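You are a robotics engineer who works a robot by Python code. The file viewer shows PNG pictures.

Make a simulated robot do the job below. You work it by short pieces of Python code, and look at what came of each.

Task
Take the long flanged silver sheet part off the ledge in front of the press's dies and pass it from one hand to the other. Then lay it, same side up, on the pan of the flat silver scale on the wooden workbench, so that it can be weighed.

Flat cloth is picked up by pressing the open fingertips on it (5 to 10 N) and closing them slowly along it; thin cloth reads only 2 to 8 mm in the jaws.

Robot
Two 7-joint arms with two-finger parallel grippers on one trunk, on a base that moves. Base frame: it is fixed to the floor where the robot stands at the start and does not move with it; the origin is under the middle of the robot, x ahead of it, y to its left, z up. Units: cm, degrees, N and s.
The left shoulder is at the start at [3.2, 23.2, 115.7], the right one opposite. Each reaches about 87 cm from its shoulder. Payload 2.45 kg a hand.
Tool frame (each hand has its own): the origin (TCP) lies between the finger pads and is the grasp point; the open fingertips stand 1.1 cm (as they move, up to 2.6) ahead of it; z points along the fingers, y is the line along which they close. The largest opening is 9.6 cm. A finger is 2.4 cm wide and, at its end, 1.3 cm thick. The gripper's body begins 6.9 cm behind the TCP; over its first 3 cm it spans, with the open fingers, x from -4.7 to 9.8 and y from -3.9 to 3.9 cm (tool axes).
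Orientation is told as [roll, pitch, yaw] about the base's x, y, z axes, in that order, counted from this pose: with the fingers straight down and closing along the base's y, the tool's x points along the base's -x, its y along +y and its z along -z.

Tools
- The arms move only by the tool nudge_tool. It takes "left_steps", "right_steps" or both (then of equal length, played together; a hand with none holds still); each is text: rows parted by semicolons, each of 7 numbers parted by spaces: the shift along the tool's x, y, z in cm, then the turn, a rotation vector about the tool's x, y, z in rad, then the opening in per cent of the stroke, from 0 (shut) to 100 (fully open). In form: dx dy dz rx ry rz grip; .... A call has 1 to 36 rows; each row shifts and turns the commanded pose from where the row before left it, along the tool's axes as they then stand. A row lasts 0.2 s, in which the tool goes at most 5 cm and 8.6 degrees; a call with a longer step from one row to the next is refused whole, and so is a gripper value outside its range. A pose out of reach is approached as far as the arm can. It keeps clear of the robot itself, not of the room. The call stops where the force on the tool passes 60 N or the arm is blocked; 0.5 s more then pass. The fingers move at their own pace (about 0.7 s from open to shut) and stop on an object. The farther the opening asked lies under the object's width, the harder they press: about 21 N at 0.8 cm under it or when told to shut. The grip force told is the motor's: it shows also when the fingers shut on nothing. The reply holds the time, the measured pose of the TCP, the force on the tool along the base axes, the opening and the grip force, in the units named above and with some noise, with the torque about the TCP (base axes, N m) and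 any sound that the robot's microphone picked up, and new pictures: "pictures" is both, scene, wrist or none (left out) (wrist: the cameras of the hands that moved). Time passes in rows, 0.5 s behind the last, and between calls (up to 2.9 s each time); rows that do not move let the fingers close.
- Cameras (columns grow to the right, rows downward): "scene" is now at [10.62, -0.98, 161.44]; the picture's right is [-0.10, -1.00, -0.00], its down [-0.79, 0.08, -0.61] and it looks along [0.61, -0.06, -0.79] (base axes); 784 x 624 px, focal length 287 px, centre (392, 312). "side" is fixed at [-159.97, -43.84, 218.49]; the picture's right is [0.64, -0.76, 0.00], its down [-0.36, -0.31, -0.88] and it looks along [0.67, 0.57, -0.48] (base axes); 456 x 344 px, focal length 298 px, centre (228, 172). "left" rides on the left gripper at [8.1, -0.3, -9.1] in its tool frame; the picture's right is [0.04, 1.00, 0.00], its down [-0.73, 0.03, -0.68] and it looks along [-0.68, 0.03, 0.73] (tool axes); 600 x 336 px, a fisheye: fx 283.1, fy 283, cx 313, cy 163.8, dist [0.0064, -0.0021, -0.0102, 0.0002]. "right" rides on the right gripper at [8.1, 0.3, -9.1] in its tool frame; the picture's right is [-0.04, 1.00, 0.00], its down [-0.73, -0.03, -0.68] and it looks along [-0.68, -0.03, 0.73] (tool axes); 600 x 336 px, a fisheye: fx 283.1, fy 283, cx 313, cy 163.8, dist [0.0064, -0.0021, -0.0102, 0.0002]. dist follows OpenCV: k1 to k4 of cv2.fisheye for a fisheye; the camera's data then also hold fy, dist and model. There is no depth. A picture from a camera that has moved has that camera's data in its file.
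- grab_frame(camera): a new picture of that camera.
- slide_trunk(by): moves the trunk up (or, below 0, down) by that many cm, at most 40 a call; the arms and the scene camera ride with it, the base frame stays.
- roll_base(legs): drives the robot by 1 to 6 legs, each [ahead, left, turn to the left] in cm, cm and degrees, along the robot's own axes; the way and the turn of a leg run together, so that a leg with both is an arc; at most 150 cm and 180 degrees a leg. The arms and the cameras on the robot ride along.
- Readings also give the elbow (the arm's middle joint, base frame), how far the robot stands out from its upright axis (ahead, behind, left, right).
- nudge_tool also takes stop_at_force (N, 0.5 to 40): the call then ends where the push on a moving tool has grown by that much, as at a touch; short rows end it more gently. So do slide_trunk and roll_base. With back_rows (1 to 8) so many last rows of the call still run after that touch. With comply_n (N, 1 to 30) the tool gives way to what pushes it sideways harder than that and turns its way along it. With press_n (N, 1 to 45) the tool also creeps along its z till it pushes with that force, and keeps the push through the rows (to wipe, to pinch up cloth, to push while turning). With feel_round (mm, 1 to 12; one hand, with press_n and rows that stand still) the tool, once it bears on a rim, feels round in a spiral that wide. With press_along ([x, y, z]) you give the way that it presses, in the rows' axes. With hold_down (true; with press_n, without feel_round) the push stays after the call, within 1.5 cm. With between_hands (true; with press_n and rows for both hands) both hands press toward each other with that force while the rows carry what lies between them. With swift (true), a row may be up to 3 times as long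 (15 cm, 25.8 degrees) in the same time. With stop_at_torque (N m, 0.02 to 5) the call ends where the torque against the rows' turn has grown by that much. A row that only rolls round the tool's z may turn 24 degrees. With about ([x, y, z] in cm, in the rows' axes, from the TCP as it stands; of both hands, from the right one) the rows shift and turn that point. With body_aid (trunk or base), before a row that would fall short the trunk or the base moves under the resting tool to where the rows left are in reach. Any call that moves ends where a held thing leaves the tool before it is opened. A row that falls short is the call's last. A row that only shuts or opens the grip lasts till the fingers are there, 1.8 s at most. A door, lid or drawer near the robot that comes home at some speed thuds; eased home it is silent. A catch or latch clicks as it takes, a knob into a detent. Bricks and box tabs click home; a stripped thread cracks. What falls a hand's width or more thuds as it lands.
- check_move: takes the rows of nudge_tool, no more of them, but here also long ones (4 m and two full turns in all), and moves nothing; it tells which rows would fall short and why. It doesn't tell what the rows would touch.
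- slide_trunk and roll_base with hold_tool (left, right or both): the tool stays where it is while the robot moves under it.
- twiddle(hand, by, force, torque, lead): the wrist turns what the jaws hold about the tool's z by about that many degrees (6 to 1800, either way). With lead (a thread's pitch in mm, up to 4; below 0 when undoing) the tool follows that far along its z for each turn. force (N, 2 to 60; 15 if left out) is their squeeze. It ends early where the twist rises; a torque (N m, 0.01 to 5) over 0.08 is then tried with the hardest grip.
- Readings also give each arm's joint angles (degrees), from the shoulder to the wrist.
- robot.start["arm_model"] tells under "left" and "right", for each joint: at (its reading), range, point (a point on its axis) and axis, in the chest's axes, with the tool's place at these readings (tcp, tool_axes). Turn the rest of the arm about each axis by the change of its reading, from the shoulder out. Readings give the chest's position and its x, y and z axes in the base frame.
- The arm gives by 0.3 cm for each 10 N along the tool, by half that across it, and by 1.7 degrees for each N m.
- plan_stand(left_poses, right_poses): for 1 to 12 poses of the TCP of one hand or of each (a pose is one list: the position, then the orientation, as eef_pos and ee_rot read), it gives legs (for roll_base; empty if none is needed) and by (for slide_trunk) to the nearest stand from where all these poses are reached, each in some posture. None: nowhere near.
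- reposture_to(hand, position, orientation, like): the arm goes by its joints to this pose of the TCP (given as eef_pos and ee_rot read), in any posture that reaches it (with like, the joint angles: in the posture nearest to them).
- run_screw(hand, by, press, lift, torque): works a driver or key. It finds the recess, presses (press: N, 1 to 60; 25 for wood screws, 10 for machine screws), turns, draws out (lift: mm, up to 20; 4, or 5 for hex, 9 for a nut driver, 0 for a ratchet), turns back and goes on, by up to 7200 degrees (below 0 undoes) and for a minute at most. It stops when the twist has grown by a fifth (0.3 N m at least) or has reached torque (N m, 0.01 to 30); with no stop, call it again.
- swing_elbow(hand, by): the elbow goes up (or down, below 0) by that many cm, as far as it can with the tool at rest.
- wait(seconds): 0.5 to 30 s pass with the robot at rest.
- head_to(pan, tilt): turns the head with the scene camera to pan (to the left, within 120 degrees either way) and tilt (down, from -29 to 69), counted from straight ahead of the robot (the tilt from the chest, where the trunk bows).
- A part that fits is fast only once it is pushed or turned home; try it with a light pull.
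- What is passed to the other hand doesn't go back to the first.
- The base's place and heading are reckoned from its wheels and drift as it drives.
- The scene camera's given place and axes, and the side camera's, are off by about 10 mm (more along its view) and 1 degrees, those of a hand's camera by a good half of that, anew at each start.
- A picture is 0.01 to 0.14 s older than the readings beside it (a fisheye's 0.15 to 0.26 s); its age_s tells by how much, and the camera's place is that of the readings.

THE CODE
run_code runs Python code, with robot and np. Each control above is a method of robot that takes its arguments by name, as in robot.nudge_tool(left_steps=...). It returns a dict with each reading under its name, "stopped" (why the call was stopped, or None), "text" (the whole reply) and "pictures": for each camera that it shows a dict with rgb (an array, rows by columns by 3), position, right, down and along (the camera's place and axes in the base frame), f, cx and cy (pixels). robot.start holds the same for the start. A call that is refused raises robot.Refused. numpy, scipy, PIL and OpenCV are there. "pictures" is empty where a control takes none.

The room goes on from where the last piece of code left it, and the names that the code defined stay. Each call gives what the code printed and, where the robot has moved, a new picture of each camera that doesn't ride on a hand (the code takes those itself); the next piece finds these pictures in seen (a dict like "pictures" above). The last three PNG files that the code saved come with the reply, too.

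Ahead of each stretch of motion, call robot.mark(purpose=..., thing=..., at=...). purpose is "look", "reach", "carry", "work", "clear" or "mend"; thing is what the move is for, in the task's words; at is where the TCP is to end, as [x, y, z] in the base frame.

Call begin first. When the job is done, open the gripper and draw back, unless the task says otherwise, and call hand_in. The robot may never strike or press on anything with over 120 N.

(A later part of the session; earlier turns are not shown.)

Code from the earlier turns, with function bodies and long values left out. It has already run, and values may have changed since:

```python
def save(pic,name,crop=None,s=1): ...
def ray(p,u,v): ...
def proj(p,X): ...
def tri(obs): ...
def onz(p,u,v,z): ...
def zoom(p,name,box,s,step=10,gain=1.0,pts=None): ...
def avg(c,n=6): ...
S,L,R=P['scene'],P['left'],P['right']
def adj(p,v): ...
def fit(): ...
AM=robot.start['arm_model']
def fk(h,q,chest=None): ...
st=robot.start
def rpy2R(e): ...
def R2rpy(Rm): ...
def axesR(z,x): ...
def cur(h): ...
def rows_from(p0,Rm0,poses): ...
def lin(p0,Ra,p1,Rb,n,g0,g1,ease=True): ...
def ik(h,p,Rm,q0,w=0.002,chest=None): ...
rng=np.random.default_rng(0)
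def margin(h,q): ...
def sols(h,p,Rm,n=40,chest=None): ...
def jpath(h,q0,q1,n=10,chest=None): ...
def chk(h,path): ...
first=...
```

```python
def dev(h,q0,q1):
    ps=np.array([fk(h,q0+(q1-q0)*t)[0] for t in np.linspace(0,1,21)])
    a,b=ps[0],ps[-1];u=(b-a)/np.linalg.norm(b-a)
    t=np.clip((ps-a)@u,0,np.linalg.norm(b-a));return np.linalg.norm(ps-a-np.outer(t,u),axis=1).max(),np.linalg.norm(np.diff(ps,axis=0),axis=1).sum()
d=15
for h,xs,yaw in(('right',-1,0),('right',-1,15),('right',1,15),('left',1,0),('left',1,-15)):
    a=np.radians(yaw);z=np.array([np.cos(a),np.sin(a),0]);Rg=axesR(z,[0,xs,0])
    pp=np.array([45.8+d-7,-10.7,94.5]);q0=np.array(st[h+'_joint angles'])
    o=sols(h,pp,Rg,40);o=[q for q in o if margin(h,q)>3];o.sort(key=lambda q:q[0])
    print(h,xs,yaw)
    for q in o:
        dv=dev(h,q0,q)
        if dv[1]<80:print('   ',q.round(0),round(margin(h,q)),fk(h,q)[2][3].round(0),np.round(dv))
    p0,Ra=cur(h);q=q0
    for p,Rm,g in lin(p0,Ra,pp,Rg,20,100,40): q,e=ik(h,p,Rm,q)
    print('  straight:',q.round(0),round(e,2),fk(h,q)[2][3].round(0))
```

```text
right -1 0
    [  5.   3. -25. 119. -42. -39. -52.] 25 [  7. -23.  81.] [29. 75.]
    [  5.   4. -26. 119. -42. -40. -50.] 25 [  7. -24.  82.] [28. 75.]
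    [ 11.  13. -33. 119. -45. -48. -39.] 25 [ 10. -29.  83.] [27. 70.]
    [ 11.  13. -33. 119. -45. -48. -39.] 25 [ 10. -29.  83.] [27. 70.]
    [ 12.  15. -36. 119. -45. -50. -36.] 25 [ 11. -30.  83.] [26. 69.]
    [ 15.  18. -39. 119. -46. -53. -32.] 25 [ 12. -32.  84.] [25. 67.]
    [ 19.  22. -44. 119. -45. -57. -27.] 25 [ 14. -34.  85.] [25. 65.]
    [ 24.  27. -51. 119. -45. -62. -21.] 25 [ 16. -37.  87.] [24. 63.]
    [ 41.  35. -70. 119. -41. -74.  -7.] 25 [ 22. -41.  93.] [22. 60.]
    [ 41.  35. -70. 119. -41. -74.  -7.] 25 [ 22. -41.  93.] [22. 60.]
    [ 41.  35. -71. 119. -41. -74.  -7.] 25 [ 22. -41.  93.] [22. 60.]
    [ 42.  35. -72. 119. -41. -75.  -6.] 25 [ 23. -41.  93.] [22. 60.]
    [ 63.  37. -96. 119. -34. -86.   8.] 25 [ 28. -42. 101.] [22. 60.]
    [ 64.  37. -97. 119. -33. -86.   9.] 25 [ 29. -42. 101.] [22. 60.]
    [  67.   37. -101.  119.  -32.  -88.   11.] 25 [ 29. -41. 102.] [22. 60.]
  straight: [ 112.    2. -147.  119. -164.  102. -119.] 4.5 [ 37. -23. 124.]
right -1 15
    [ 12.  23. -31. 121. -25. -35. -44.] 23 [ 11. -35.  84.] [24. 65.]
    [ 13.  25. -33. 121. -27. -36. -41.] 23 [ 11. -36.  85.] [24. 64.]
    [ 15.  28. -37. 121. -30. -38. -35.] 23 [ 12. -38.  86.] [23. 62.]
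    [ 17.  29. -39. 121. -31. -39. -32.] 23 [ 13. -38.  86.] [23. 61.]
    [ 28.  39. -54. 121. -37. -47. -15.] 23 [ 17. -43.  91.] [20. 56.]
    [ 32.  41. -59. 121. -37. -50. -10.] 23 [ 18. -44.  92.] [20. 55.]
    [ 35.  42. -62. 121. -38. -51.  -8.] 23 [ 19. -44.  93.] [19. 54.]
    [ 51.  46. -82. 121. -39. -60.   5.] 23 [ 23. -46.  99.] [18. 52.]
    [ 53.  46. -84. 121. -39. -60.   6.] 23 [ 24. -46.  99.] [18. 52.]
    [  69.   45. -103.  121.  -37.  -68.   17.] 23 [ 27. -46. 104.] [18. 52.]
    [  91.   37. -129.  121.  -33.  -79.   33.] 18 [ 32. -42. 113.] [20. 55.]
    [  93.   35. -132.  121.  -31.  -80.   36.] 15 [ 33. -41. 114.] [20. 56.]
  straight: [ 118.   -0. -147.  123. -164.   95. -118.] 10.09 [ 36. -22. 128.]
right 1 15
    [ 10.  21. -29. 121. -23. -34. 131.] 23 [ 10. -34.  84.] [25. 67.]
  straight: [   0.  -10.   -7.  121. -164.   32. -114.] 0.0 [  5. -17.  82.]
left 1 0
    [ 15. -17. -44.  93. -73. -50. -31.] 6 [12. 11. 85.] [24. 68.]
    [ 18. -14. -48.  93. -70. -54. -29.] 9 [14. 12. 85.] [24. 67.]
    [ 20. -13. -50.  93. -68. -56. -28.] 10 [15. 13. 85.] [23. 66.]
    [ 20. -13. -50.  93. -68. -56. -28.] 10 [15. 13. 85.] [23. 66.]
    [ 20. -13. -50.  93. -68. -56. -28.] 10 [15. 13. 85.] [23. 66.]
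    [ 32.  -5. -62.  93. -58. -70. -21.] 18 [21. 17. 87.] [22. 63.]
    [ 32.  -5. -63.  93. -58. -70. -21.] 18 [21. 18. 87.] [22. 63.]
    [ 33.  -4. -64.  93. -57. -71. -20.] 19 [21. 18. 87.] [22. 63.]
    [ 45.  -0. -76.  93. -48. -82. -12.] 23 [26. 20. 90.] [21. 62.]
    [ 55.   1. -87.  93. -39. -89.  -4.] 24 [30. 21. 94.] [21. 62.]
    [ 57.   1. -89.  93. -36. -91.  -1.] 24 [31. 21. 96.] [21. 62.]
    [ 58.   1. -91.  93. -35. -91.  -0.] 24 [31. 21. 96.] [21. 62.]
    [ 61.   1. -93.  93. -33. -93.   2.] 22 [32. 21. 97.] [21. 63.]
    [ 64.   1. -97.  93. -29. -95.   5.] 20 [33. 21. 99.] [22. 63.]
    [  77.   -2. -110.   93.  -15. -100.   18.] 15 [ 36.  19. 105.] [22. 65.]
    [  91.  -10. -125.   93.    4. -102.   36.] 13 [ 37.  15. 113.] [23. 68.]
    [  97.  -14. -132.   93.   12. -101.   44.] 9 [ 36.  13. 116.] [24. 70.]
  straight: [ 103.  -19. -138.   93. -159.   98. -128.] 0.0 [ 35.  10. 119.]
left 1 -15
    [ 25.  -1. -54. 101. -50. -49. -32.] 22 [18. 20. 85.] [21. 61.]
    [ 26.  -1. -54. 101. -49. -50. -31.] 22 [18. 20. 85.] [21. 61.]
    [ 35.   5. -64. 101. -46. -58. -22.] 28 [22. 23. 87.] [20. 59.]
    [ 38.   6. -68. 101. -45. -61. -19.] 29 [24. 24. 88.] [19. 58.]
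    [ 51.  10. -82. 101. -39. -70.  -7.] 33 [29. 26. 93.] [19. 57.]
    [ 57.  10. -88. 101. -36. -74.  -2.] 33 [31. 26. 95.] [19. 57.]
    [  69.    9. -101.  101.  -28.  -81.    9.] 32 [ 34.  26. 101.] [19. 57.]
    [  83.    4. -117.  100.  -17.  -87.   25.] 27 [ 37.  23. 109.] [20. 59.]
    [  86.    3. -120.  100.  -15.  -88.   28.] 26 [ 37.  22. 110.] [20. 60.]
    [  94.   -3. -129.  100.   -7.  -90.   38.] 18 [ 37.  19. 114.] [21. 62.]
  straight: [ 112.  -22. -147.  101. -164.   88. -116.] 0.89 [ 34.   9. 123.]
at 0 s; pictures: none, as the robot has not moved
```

```python
robot.mark(purpose='reach',thing='long flanged silver sheet part',at=[45.7,-12.6,94.5])
st=robot.roll_base(legs=[[-15,0,0]]);print(st['text'])
P1={c:avg(c,4) for c in ['scene','left','right']}
a=np.radians(20);zg=np.array([np.cos(a),np.sin(a),0]);Rg=axesR(zg,[0,-1,0])
pg=np.array([45.7,-12.6,94.5]);pp=pg-8*zg
q0=np.array(st['right_joint angles'])
for seed in([20,35,-45,121,-30,-40,-25],[30,42,-55,121,-35,-45,-15],[40,46,-68,121,-38,-50,-5]):
    q1,e=ik('right',pp,Rg,np.array(seed,float));print(q1.round(0),round(e,3),dev('right',q0,q1))
    if seed[0]==30: jpath('right',q0,q1);qA=q1
model=np.array([[44.75,4.72,94.47],[46.52,6.13,94.55],[48.77,7.99,94.28],[55.9,8.22,96.17],[56.28,-29.69,96.18],[45.18,-26.82,94.47],[46.99,-28.1,94.55]])
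zoom(P1['scene'],'a.png',(320,240,500,330),8,gain=1.3,pts=model)
zoom(P1['left'],'b.png',(0,60,400,260),4,gain=1.3,pts=model,step=20)
zoom(P1['right'],'c.png',(200,100,600,300),4,gain=1.3,pts=model,step=20)
```

```text
t: 1.8
left_eef_pos: [28.68, 11.78, 117.21]
left_ee_rot: [0.1, 0.0, -0.1]
left_ft_force: [-0.3, -0.9, 0.9]
left_ft_torque: [0.02, 0.01, -0.01]
left_gripper_width: 9.6
left_gripper_force: 0.1
left_joint angles: [108.0, 31.5, -70.7, 99.9, -71.7, 113.7, -105.6]
left_elbow: [18.24, 38.88, 124.65]
right_eef_pos: [22.24, -25.93, 113.69]
right_ee_rot: [0.1, 0.0, 0.0]
right_ft_force: [-0.7, 0.0, 0.6]
right_ft_torque: [0.01, -0.02, 0.03]
right_gripper_width: 9.57
right_gripper_force: 0.1
right_joint angles: [101.6, 57.5, -64.7, 119.5, -68.7, 115.2, -112.2]
right_elbow: [8.81, -50.99, 119.99]
trunk travel left (down, up): [-32.5, 24.2]
robot x, y, heading: [-14.87, 0.12, 0.2]
stands out: [48.3, 29.2, 46.0, 58.4]
chest position: [-13.27, -0.06, 115.6]
chest axes: [[0.9982, 0.0002, -0.0596], [-0.0001, 1.0, 0.001], [0.0596, -0.001, 0.9982]]
head pan, tilt: [-5.6, 52.1]
[ 18.  43. -39. 123. -29. -32. -21.] 0.0 (np.float64(20.074884168973632), np.float64(54.21085909525824))
[ 26.  49. -51. 123. -36. -37.  -7.] 0.0 (np.float64(18.4952465437672), np.float64(50.528581452537196))
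  0.0 tcp [ 22. -26. 114.] z [ 0. -0. -1.] maxx 22 cam [ 12. -26. 122.] el [  9. -51. 120.] wr [ 22. -26. 134.]
  0.1 tcp [ 22. -20. 111.] z [-0.06  0.27 -0.96] maxx 23 cam [ 13. -20. 119.] el [  9. -50. 117.] wr [ 24. -25. 131.]
  0.2 tcp [ 22. -14. 109.] z [-0.12  0.53 -0.84] maxx 24 cam [ 14. -15. 119.] el [ 10. -50. 115.] wr [ 25. -25. 126.]
  0.3 tcp [ 23.  -9. 109.] z [-0.14  0.74 -0.66] maxx 26 cam [ 17. -12. 119.] el [ 10. -50. 112.] wr [ 26. -24. 122.]
  0.4 tcp [ 24.  -6. 109.] z [-0.11  0.9  -0.43] maxx 28 cam [ 20. -10. 120.] el [  9. -50. 109.] wr [ 26. -24. 118.]
  0.5 tcp [ 26.  -3. 110.] z [-0.    0.98 -0.2 ] maxx 31 cam [ 24.  -9. 121.] el [  9. -49. 106.] wr [ 26. -24. 114.]
  0.6 tcp [ 29.  -3. 110.] z [0.17 0.99 0.  ] maxx 35 cam [ 29. -11. 119.] el [  8. -49. 103.] wr [ 25. -23. 110.]
  0.7 tcp [ 32.  -4. 108.] z [0.38 0.91 0.14] maxx 38 cam [ 33. -14. 116.] el [  6. -49. 101.] wr [ 24. -23. 106.]
  0.8 tcp [ 36.  -7. 105.] z [0.61 0.77 0.18] maxx 40 cam [ 36. -19. 110.] el [  4. -48.  98.] wr [ 23. -23. 102.]
  0.9 tcp [ 38. -11. 101.] z [0.81 0.58 0.13] maxx 41 cam [ 36. -23. 103.] el [  2. -48.  96.] wr [ 21. -23.  98.]
  1.0 tcp [ 38. -15.  95.] z [ 0.94  0.34 -0.  ] maxx 40 cam [ 34. -27.  95.] el [ -1. -48.  94.] wr [ 19. -22.  95.]
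[ 38.  54. -65. 123. -40. -42.   4.] 0.0 (np.float64(17.294578368277914), np.float64(48.07025348522358))
at 2 s; pictures: scene, side, a.png, b.png, c.png
```

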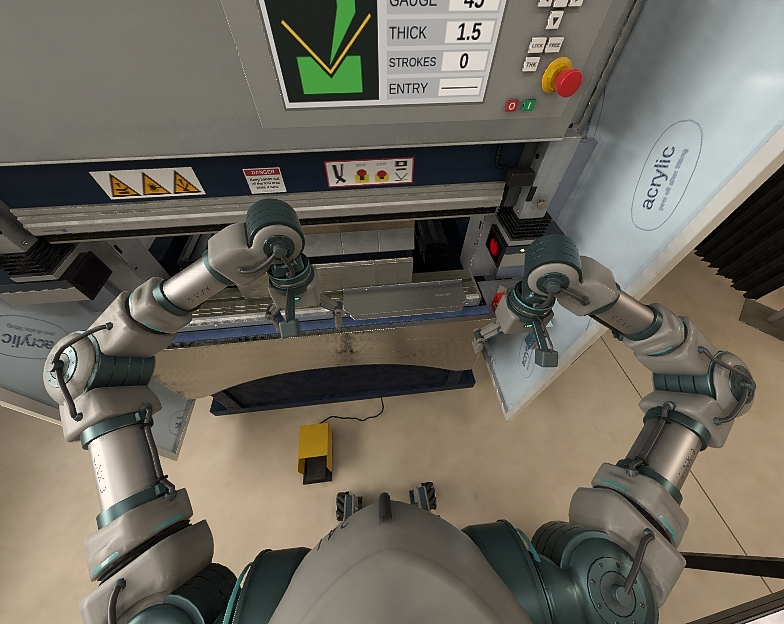

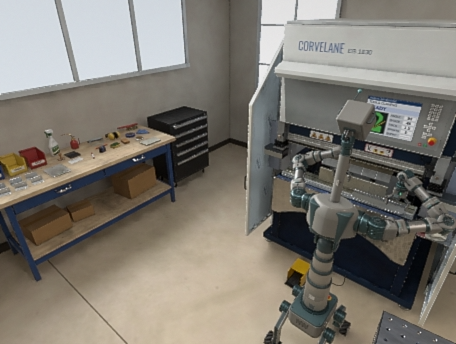

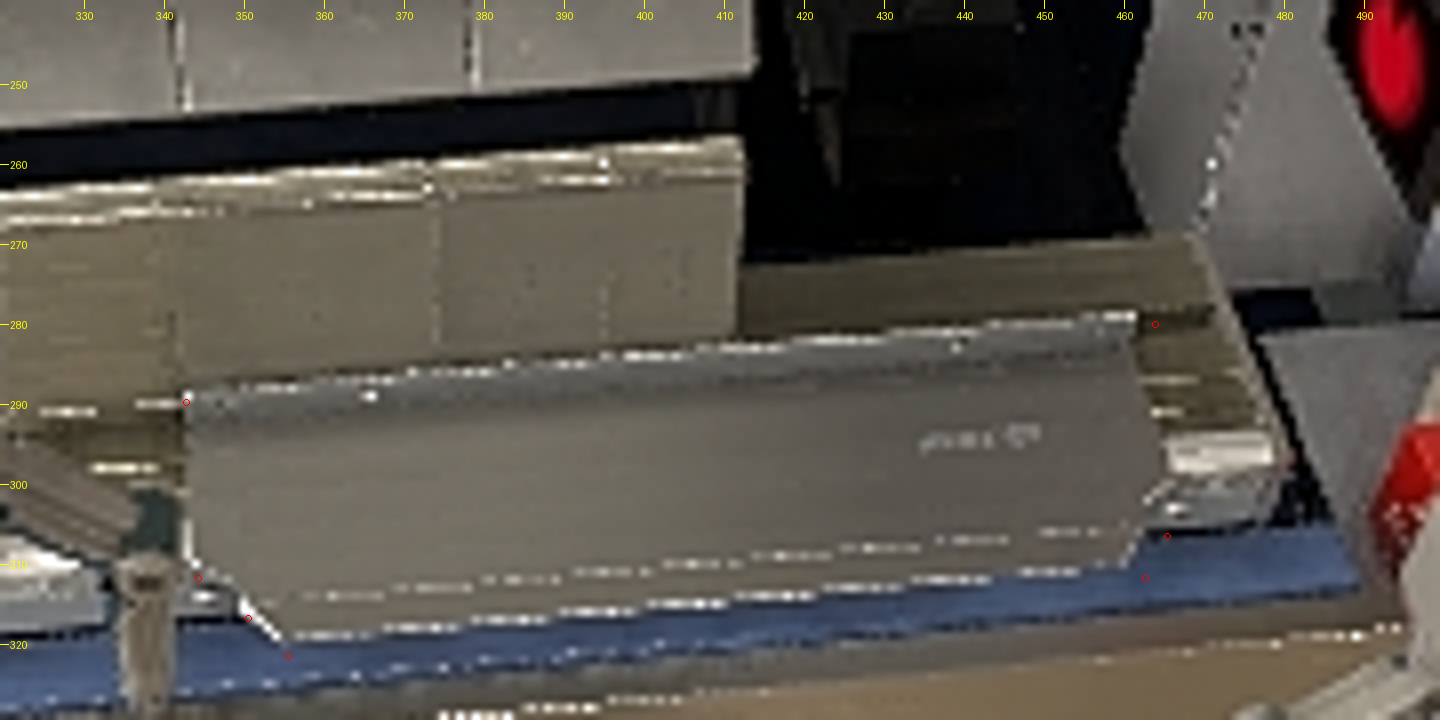

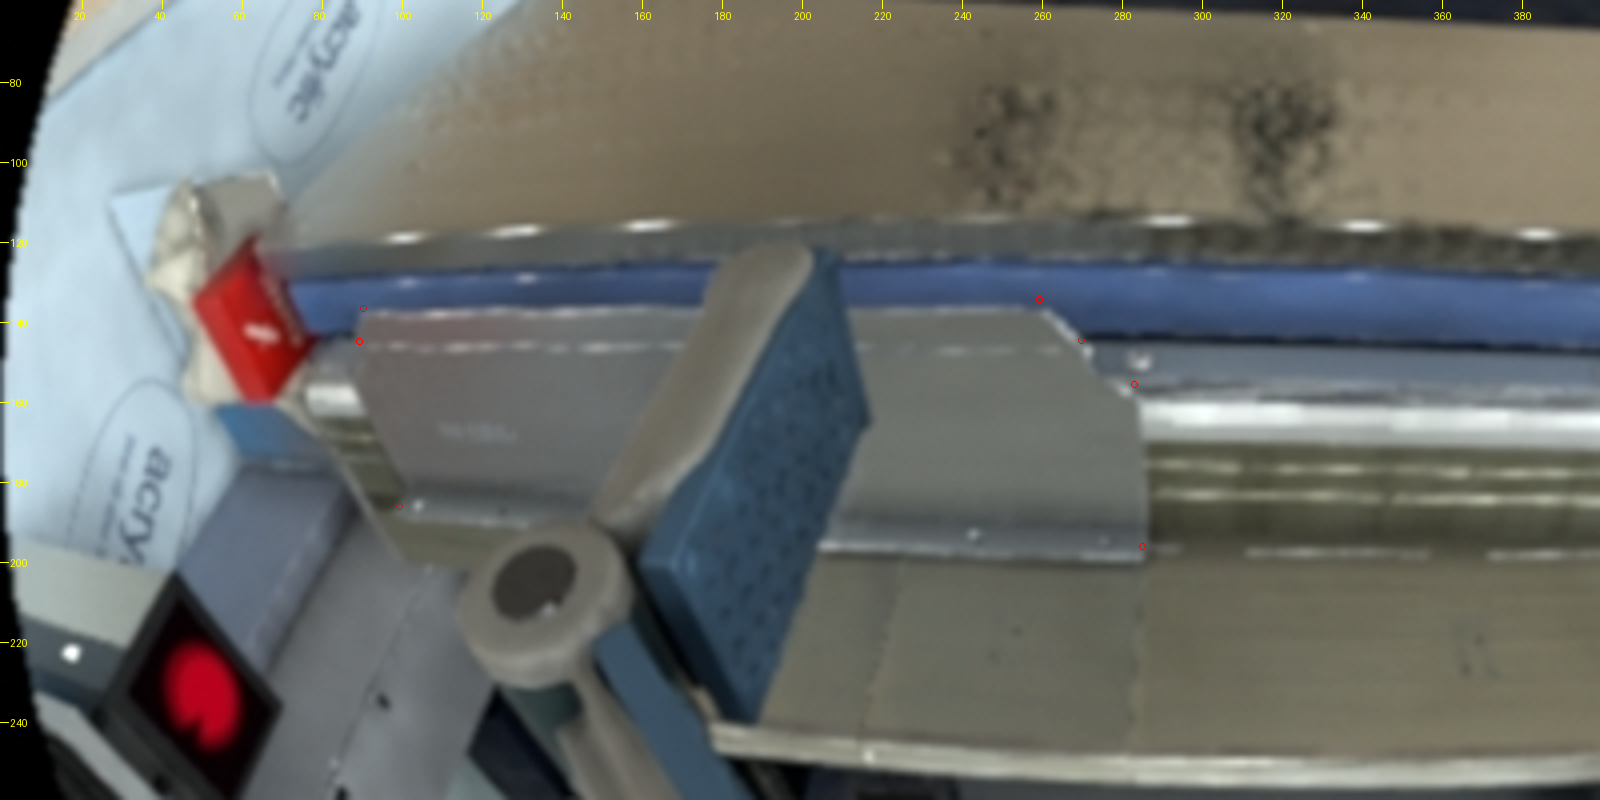

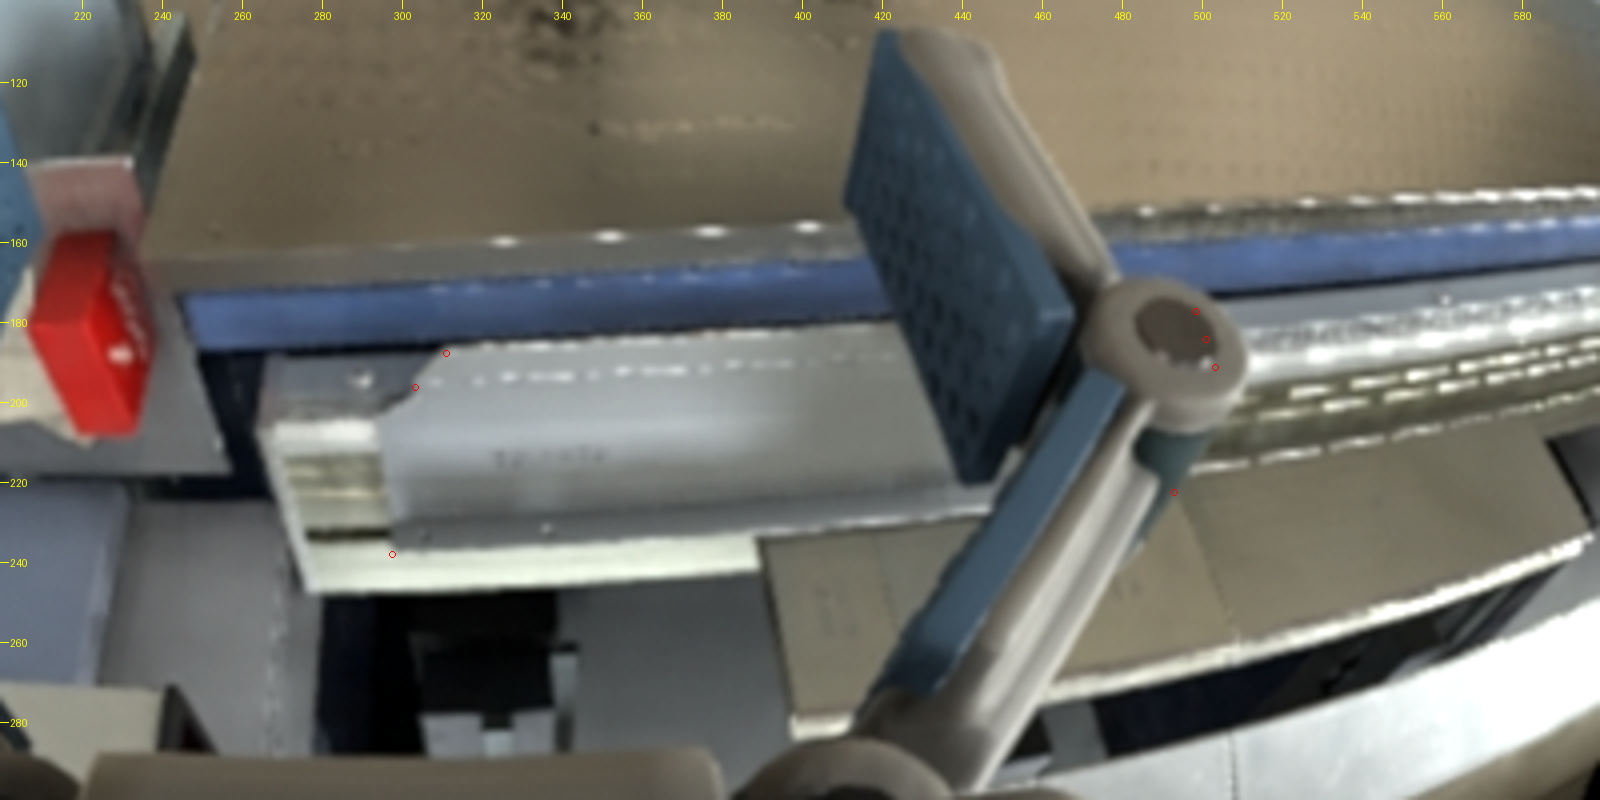

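```python
robot.mark(purpose='reach',thing='long flanged silver sheet part',at=[45.7,-12.6,94.5])
st=robot.reposture_to(hand='right',position=[float(v) for v in pp],orientation=[float(v) for v in R2rpy(Rg)],like=[float(v) for v in qA])
print(st['text'])
P2={c:avg(c,4) for c in ['scene','left','right']}
print(cur('right')[1].round(3), Rg.round(3))
zoom(P2['right'],'c.png',(0,0,600,336),3,gain=1.3,pts=model,step=20)
zoom(P2['left'],'b.png',(0,0,400,260),4,gain=1.3,pts=model,step=20)
```

```text
t: 6.1
left_eef_pos: [28.84, 11.79, 117.14]
left_ee_rot: [0.1, 0.1, -0.1]
left_ft_force: [-0.4, 0.1, 0.2]
left_ft_torque: [-0.03, -0.01, 0.0]
left_gripper_width: 9.6
left_gripper_force: 0.2
left_joint angles: [108.0, 31.5, -70.7, 99.8, -71.7, 113.7, -105.7]
left_elbow: [18.24, 38.88, 124.65]
right_eef_pos: [38.08, -15.33, 94.5]
right_ee_rot: [-89.8, 0.0, 110.0]
right_ft_force: [-0.4, 0.0, 0.3]
right_ft_torque: [0.0, -0.02, -0.02]
right_gripper_width: 9.57
right_gripper_force: 0.1
right_joint angles: [26.9, 50.0, -52.0, 123.7, -36.1, -38.2, -6.8]
right_elbow: [0.05, -48.06, 94.57]
trunk travel left (down, up): [-32.5, 24.2]
robot x, y, heading: [-14.87, 0.12, 0.2]
stands out: [54.4, 29.2, 46.1, 55.8]
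chest position: [-13.18, -0.14, 115.78]
chest axes: [[0.9982, 0.0002, -0.0604], [-0.0001, 1.0, 0.0007], [0.0604, -0.0007, 0.9982]]
head pan, tilt: [-5.6, 52.1]
[[ 0.342 -0.003  0.94 ]
 [-0.94  -0.001  0.342]
 [-0.    -1.    -0.003]] [[ 0.342  0.     0.94 ]
 [-0.94   0.     0.342]
 [ 0.    -1.     0.   ]]
at 6 s; pictures: scene, side, c.png, b.png
```

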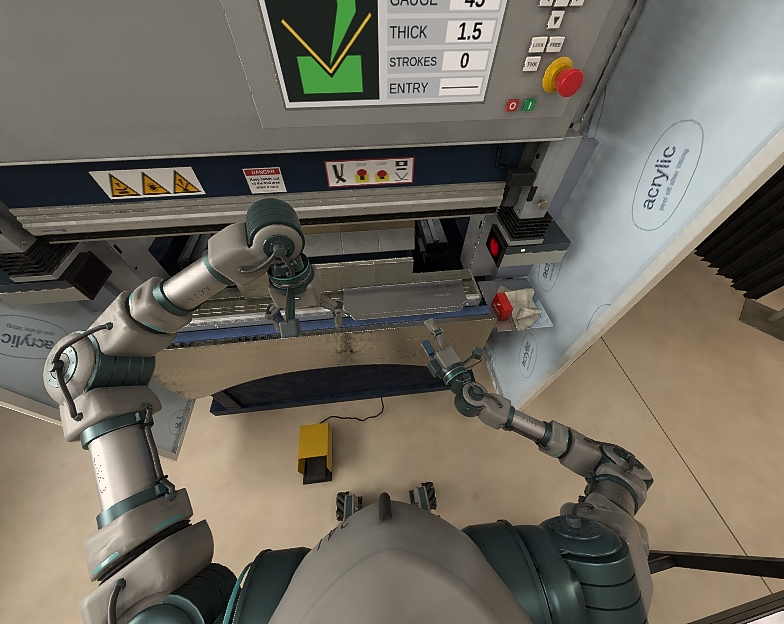

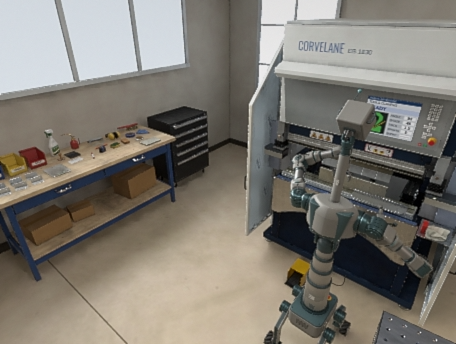

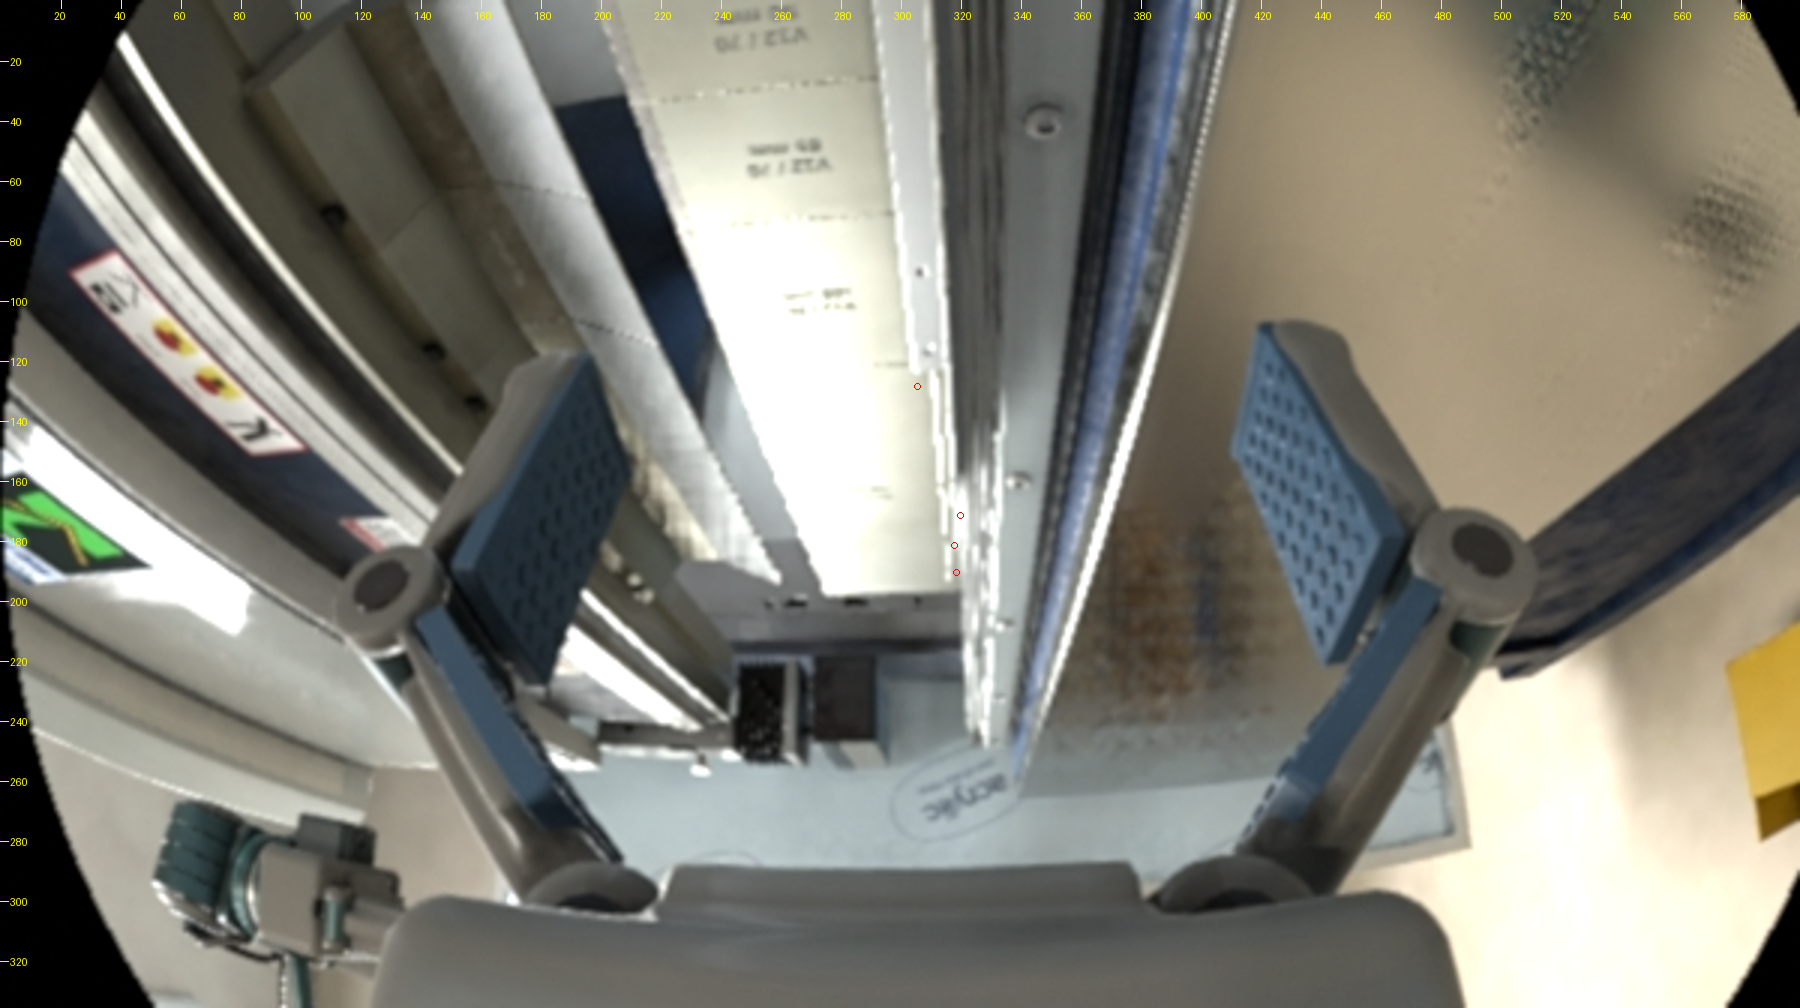

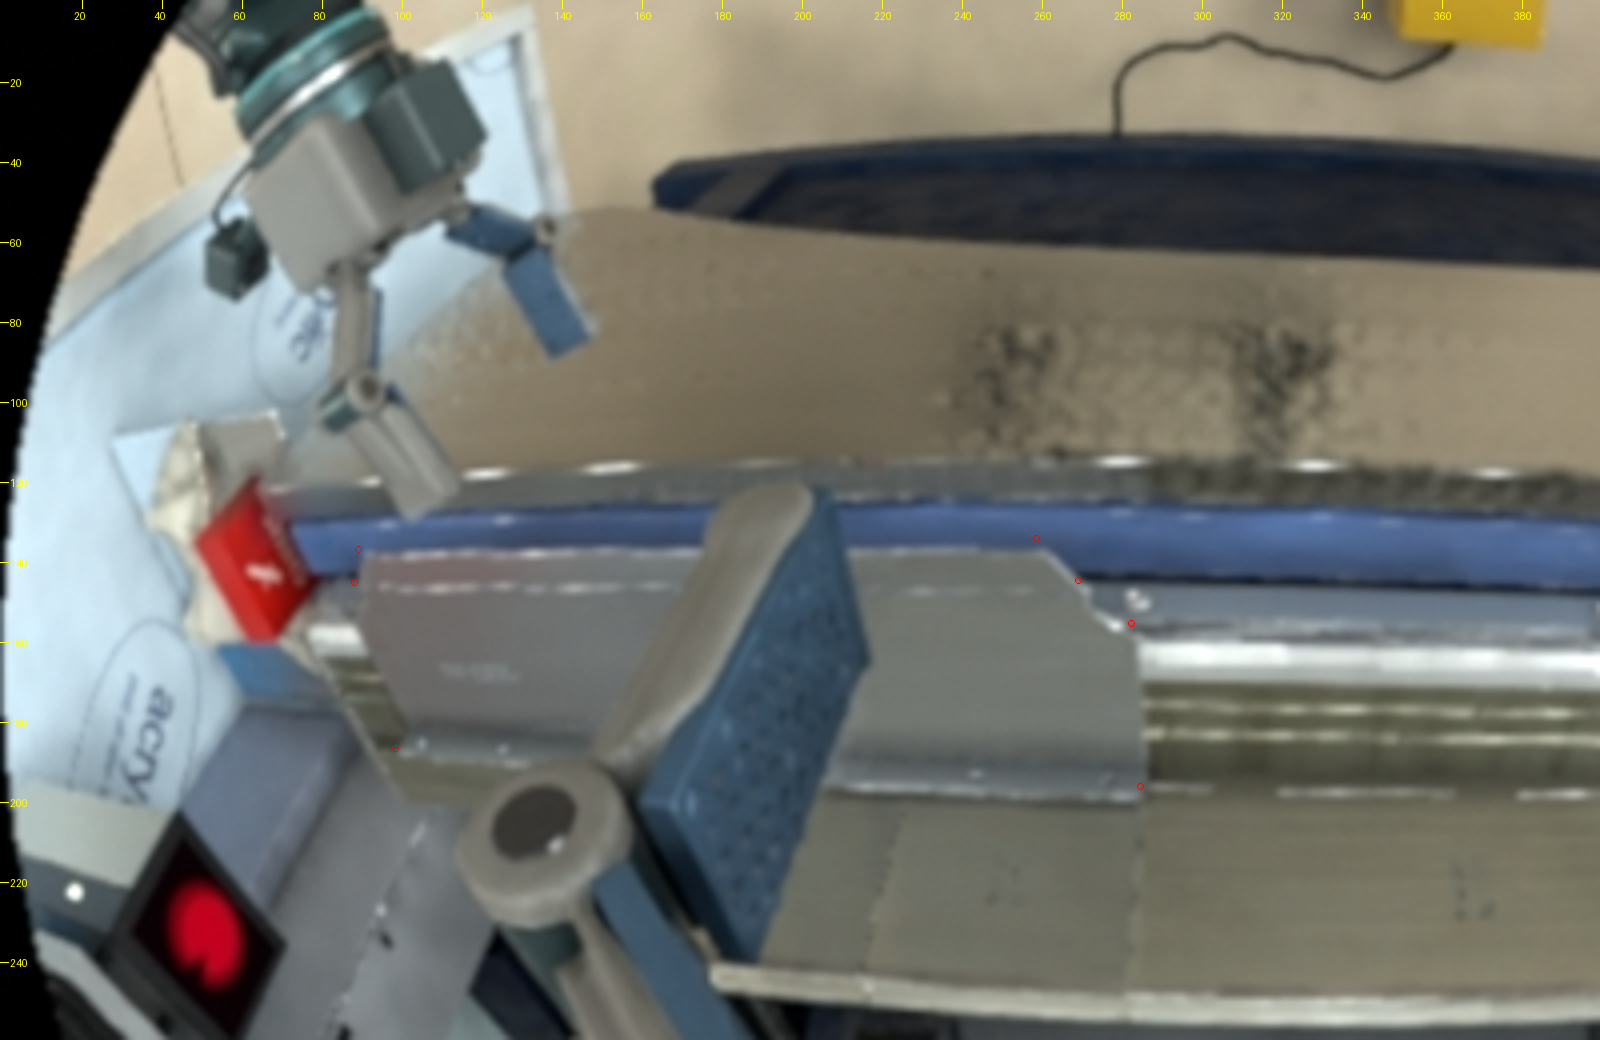

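```python
R2=P2['right']
print({k:v for k,v in R2.items() if k!='rgb'})
zoom(R2,'c.png',(280,0,380,130),9,gain=0.9)
zoom(R2,'b.png',(280,100,380,230),9,gain=0.9)
for z in (94.5,94.2,93.9): print(z,proj(R2,[[45.1,y,z] for y in(-18,-12,-5,4.7)]).round(1).tolist())
print('tcp',proj(R2,[cur('right')[0]]), 'tips',proj(R2,[cur('right')[0]+cur('right')[1]@np.array([sx*1.2,sy*4.8,1.1]) for sx in(1,-1) for sy in(1,-1)]))
print('screw2',tri([(R2,347.5,40.5)]+[(R2,347.5,40.5)]) if 0 else '')
print('screwL',tri([(R2,339,160),(P2['left'],284,149.5),(L,282,60)]))
print('hole2',tri([(R2,306,90),(P2['left'],243.5,193),(L,230.5,117.3)]))
print('hole1',tri([(R2,309.5,116.5),(P2['left'],276,194.5),(L,270.3,117.3)]))
print('backtopL',tri([(R2,303,124),(P2['left'],285,199),(L,284.5,122.5)]))
for xx in(48.5,49,49.5):
    o,d_=ray(R2,347.5,40.5);print(o+d_*(xx-o[0])/d_[0])
```

```text
{'position': array([ 32.43, -25.96,  94.22]), 'right': array([-0.016 ,  0.035 , -0.9992]), 'down': array([-0.8888,  0.4572,  0.0303]), 'along': array([0.4579, 0.8886, 0.0237]), 'f': 283.1, 'cx': 313.0, 'cy': 163.8, 'fy': 283.0, 'dist': array([ 0.0064, -0.0021, -0.0102,  0.0002]), 'model': 'fisheye', 'age_s': 0.202}
94.5 [[308.9, 12.5], [313.1, 89.8], [315.9, 144.5], [318.0, 187.4]]
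94.2 [[314.9, 12.3], [317.6, 89.7], [319.4, 144.4], [320.6, 187.3]]
93.9 [[320.9, 12.1], [322.2, 89.5], [322.8, 144.3], [323.2, 187.3]]
tcp [[313.04406308 160.19910426]] tips [[419.80792248 120.79020814]
 [206.22901754 127.4944471 ]
 [410.3716337  160.71086127]
 [219.05126557 166.06256072]]
screw2 
screwL (array([49.9 ,  7.85, 91.48]), [0.39, 0.13, 0.4])
hole2 (array([56.43,  1.03, 95.39]), [0.46, 0.15, 0.38])
hole1 (array([56.42,  6.54, 95.31]), [0.33, 0.19, 0.37])
backtopL (array([56.42,  8.31, 96.33]), [0.33, 0.04, 0.36])
[ 48.5        -13.42812535  91.98623505]
[ 49.         -13.03821015  91.91673396]
[ 49.5        -12.64829494  91.84723287]
at 6 s; pictures: c.png, b.png
```

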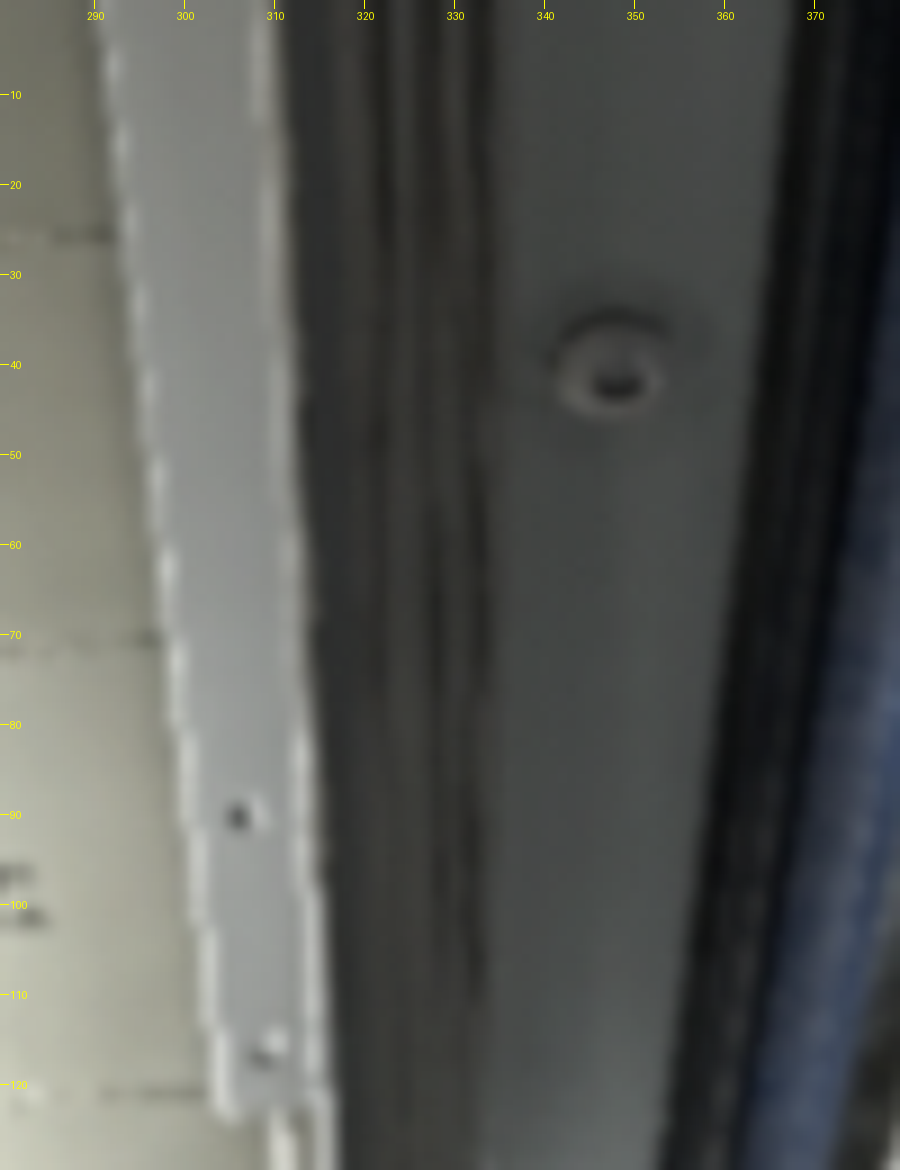

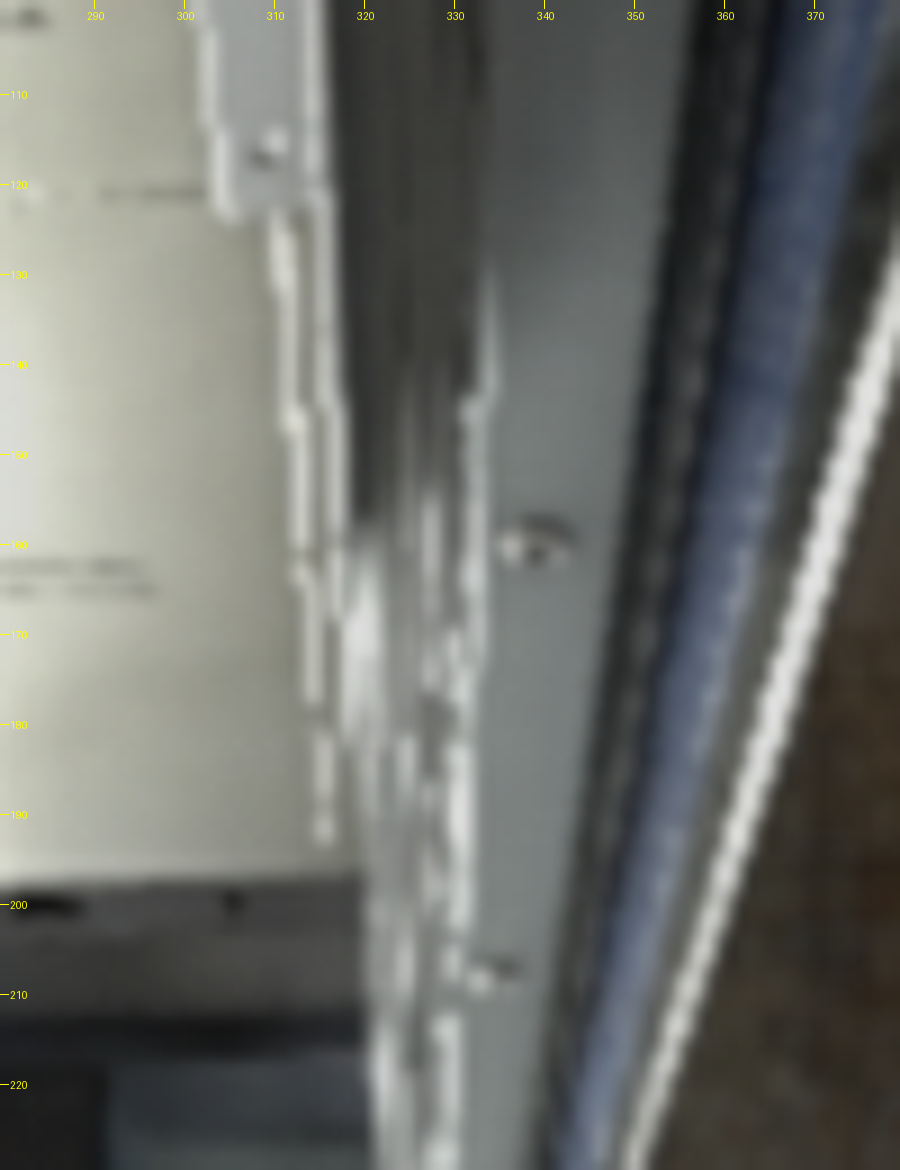

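```python
def brief(r,keys=None):
    print('stopped:',r['stopped'])
    for l in r['text'].split('\n'):
        if not l.startswith(('chest axes','trunk travel','head pan','stands out')) and (keys is None or not l.startswith(keys)): print(' ',l)
pg=np.array([45.9,-12.6,94.25])
robot.mark(purpose='reach',thing='long flanged silver sheet part',at=pg.tolist())
p0,Ra=cur('right')
path=[(p,Rm,30) for p,Rm,g in lin(p0,Ra,pg,Rg,10,30,30)]
print(chk('right',path)['text'])
st=robot.nudge_tool(right_steps=rows_from(p0,Ra,path),stop_at_force=5);brief(st,'left')
P3={c:avg(c,3) for c in ['scene','left','right']}
zoom(P3['right'],'c.png',(150,0,470,336),3,gain=1.0,step=20)
zoom(P3['left'],'b.png',(50,40,220,210),6,gain=1.3,step=20)
zoom(P3['scene'],'a.png',(330,260,510,380),7,gain=1.3)
```

```text
every row is in reach
stopped: None
  t: 9.8
  right_eef_pos: [46.0, -12.61, 94.33]
  right_ee_rot: [-90.3, 0.0, 110.0]
  right_ft_force: [0.9, -0.3, 0.6]
  right_ft_torque: [0.01, -0.01, -0.06]
  right_gripper_width: 2.88
  right_gripper_force: 0.1
  right_joint angles: [36.4, 39.9, -53.8, 108.5, -32.2, -33.0, -10.1]
  right_elbow: [5.01, -43.57, 93.37]
  right joints allow a turn about the tool's z of: [250.0, -220.0]
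  robot x, y, heading: [-14.87, 0.12, 0.2]
  chest position: [-13.13, -0.11, 115.78]
at 10 s; pictures: scene, side, c.png, b.png, a.png
```

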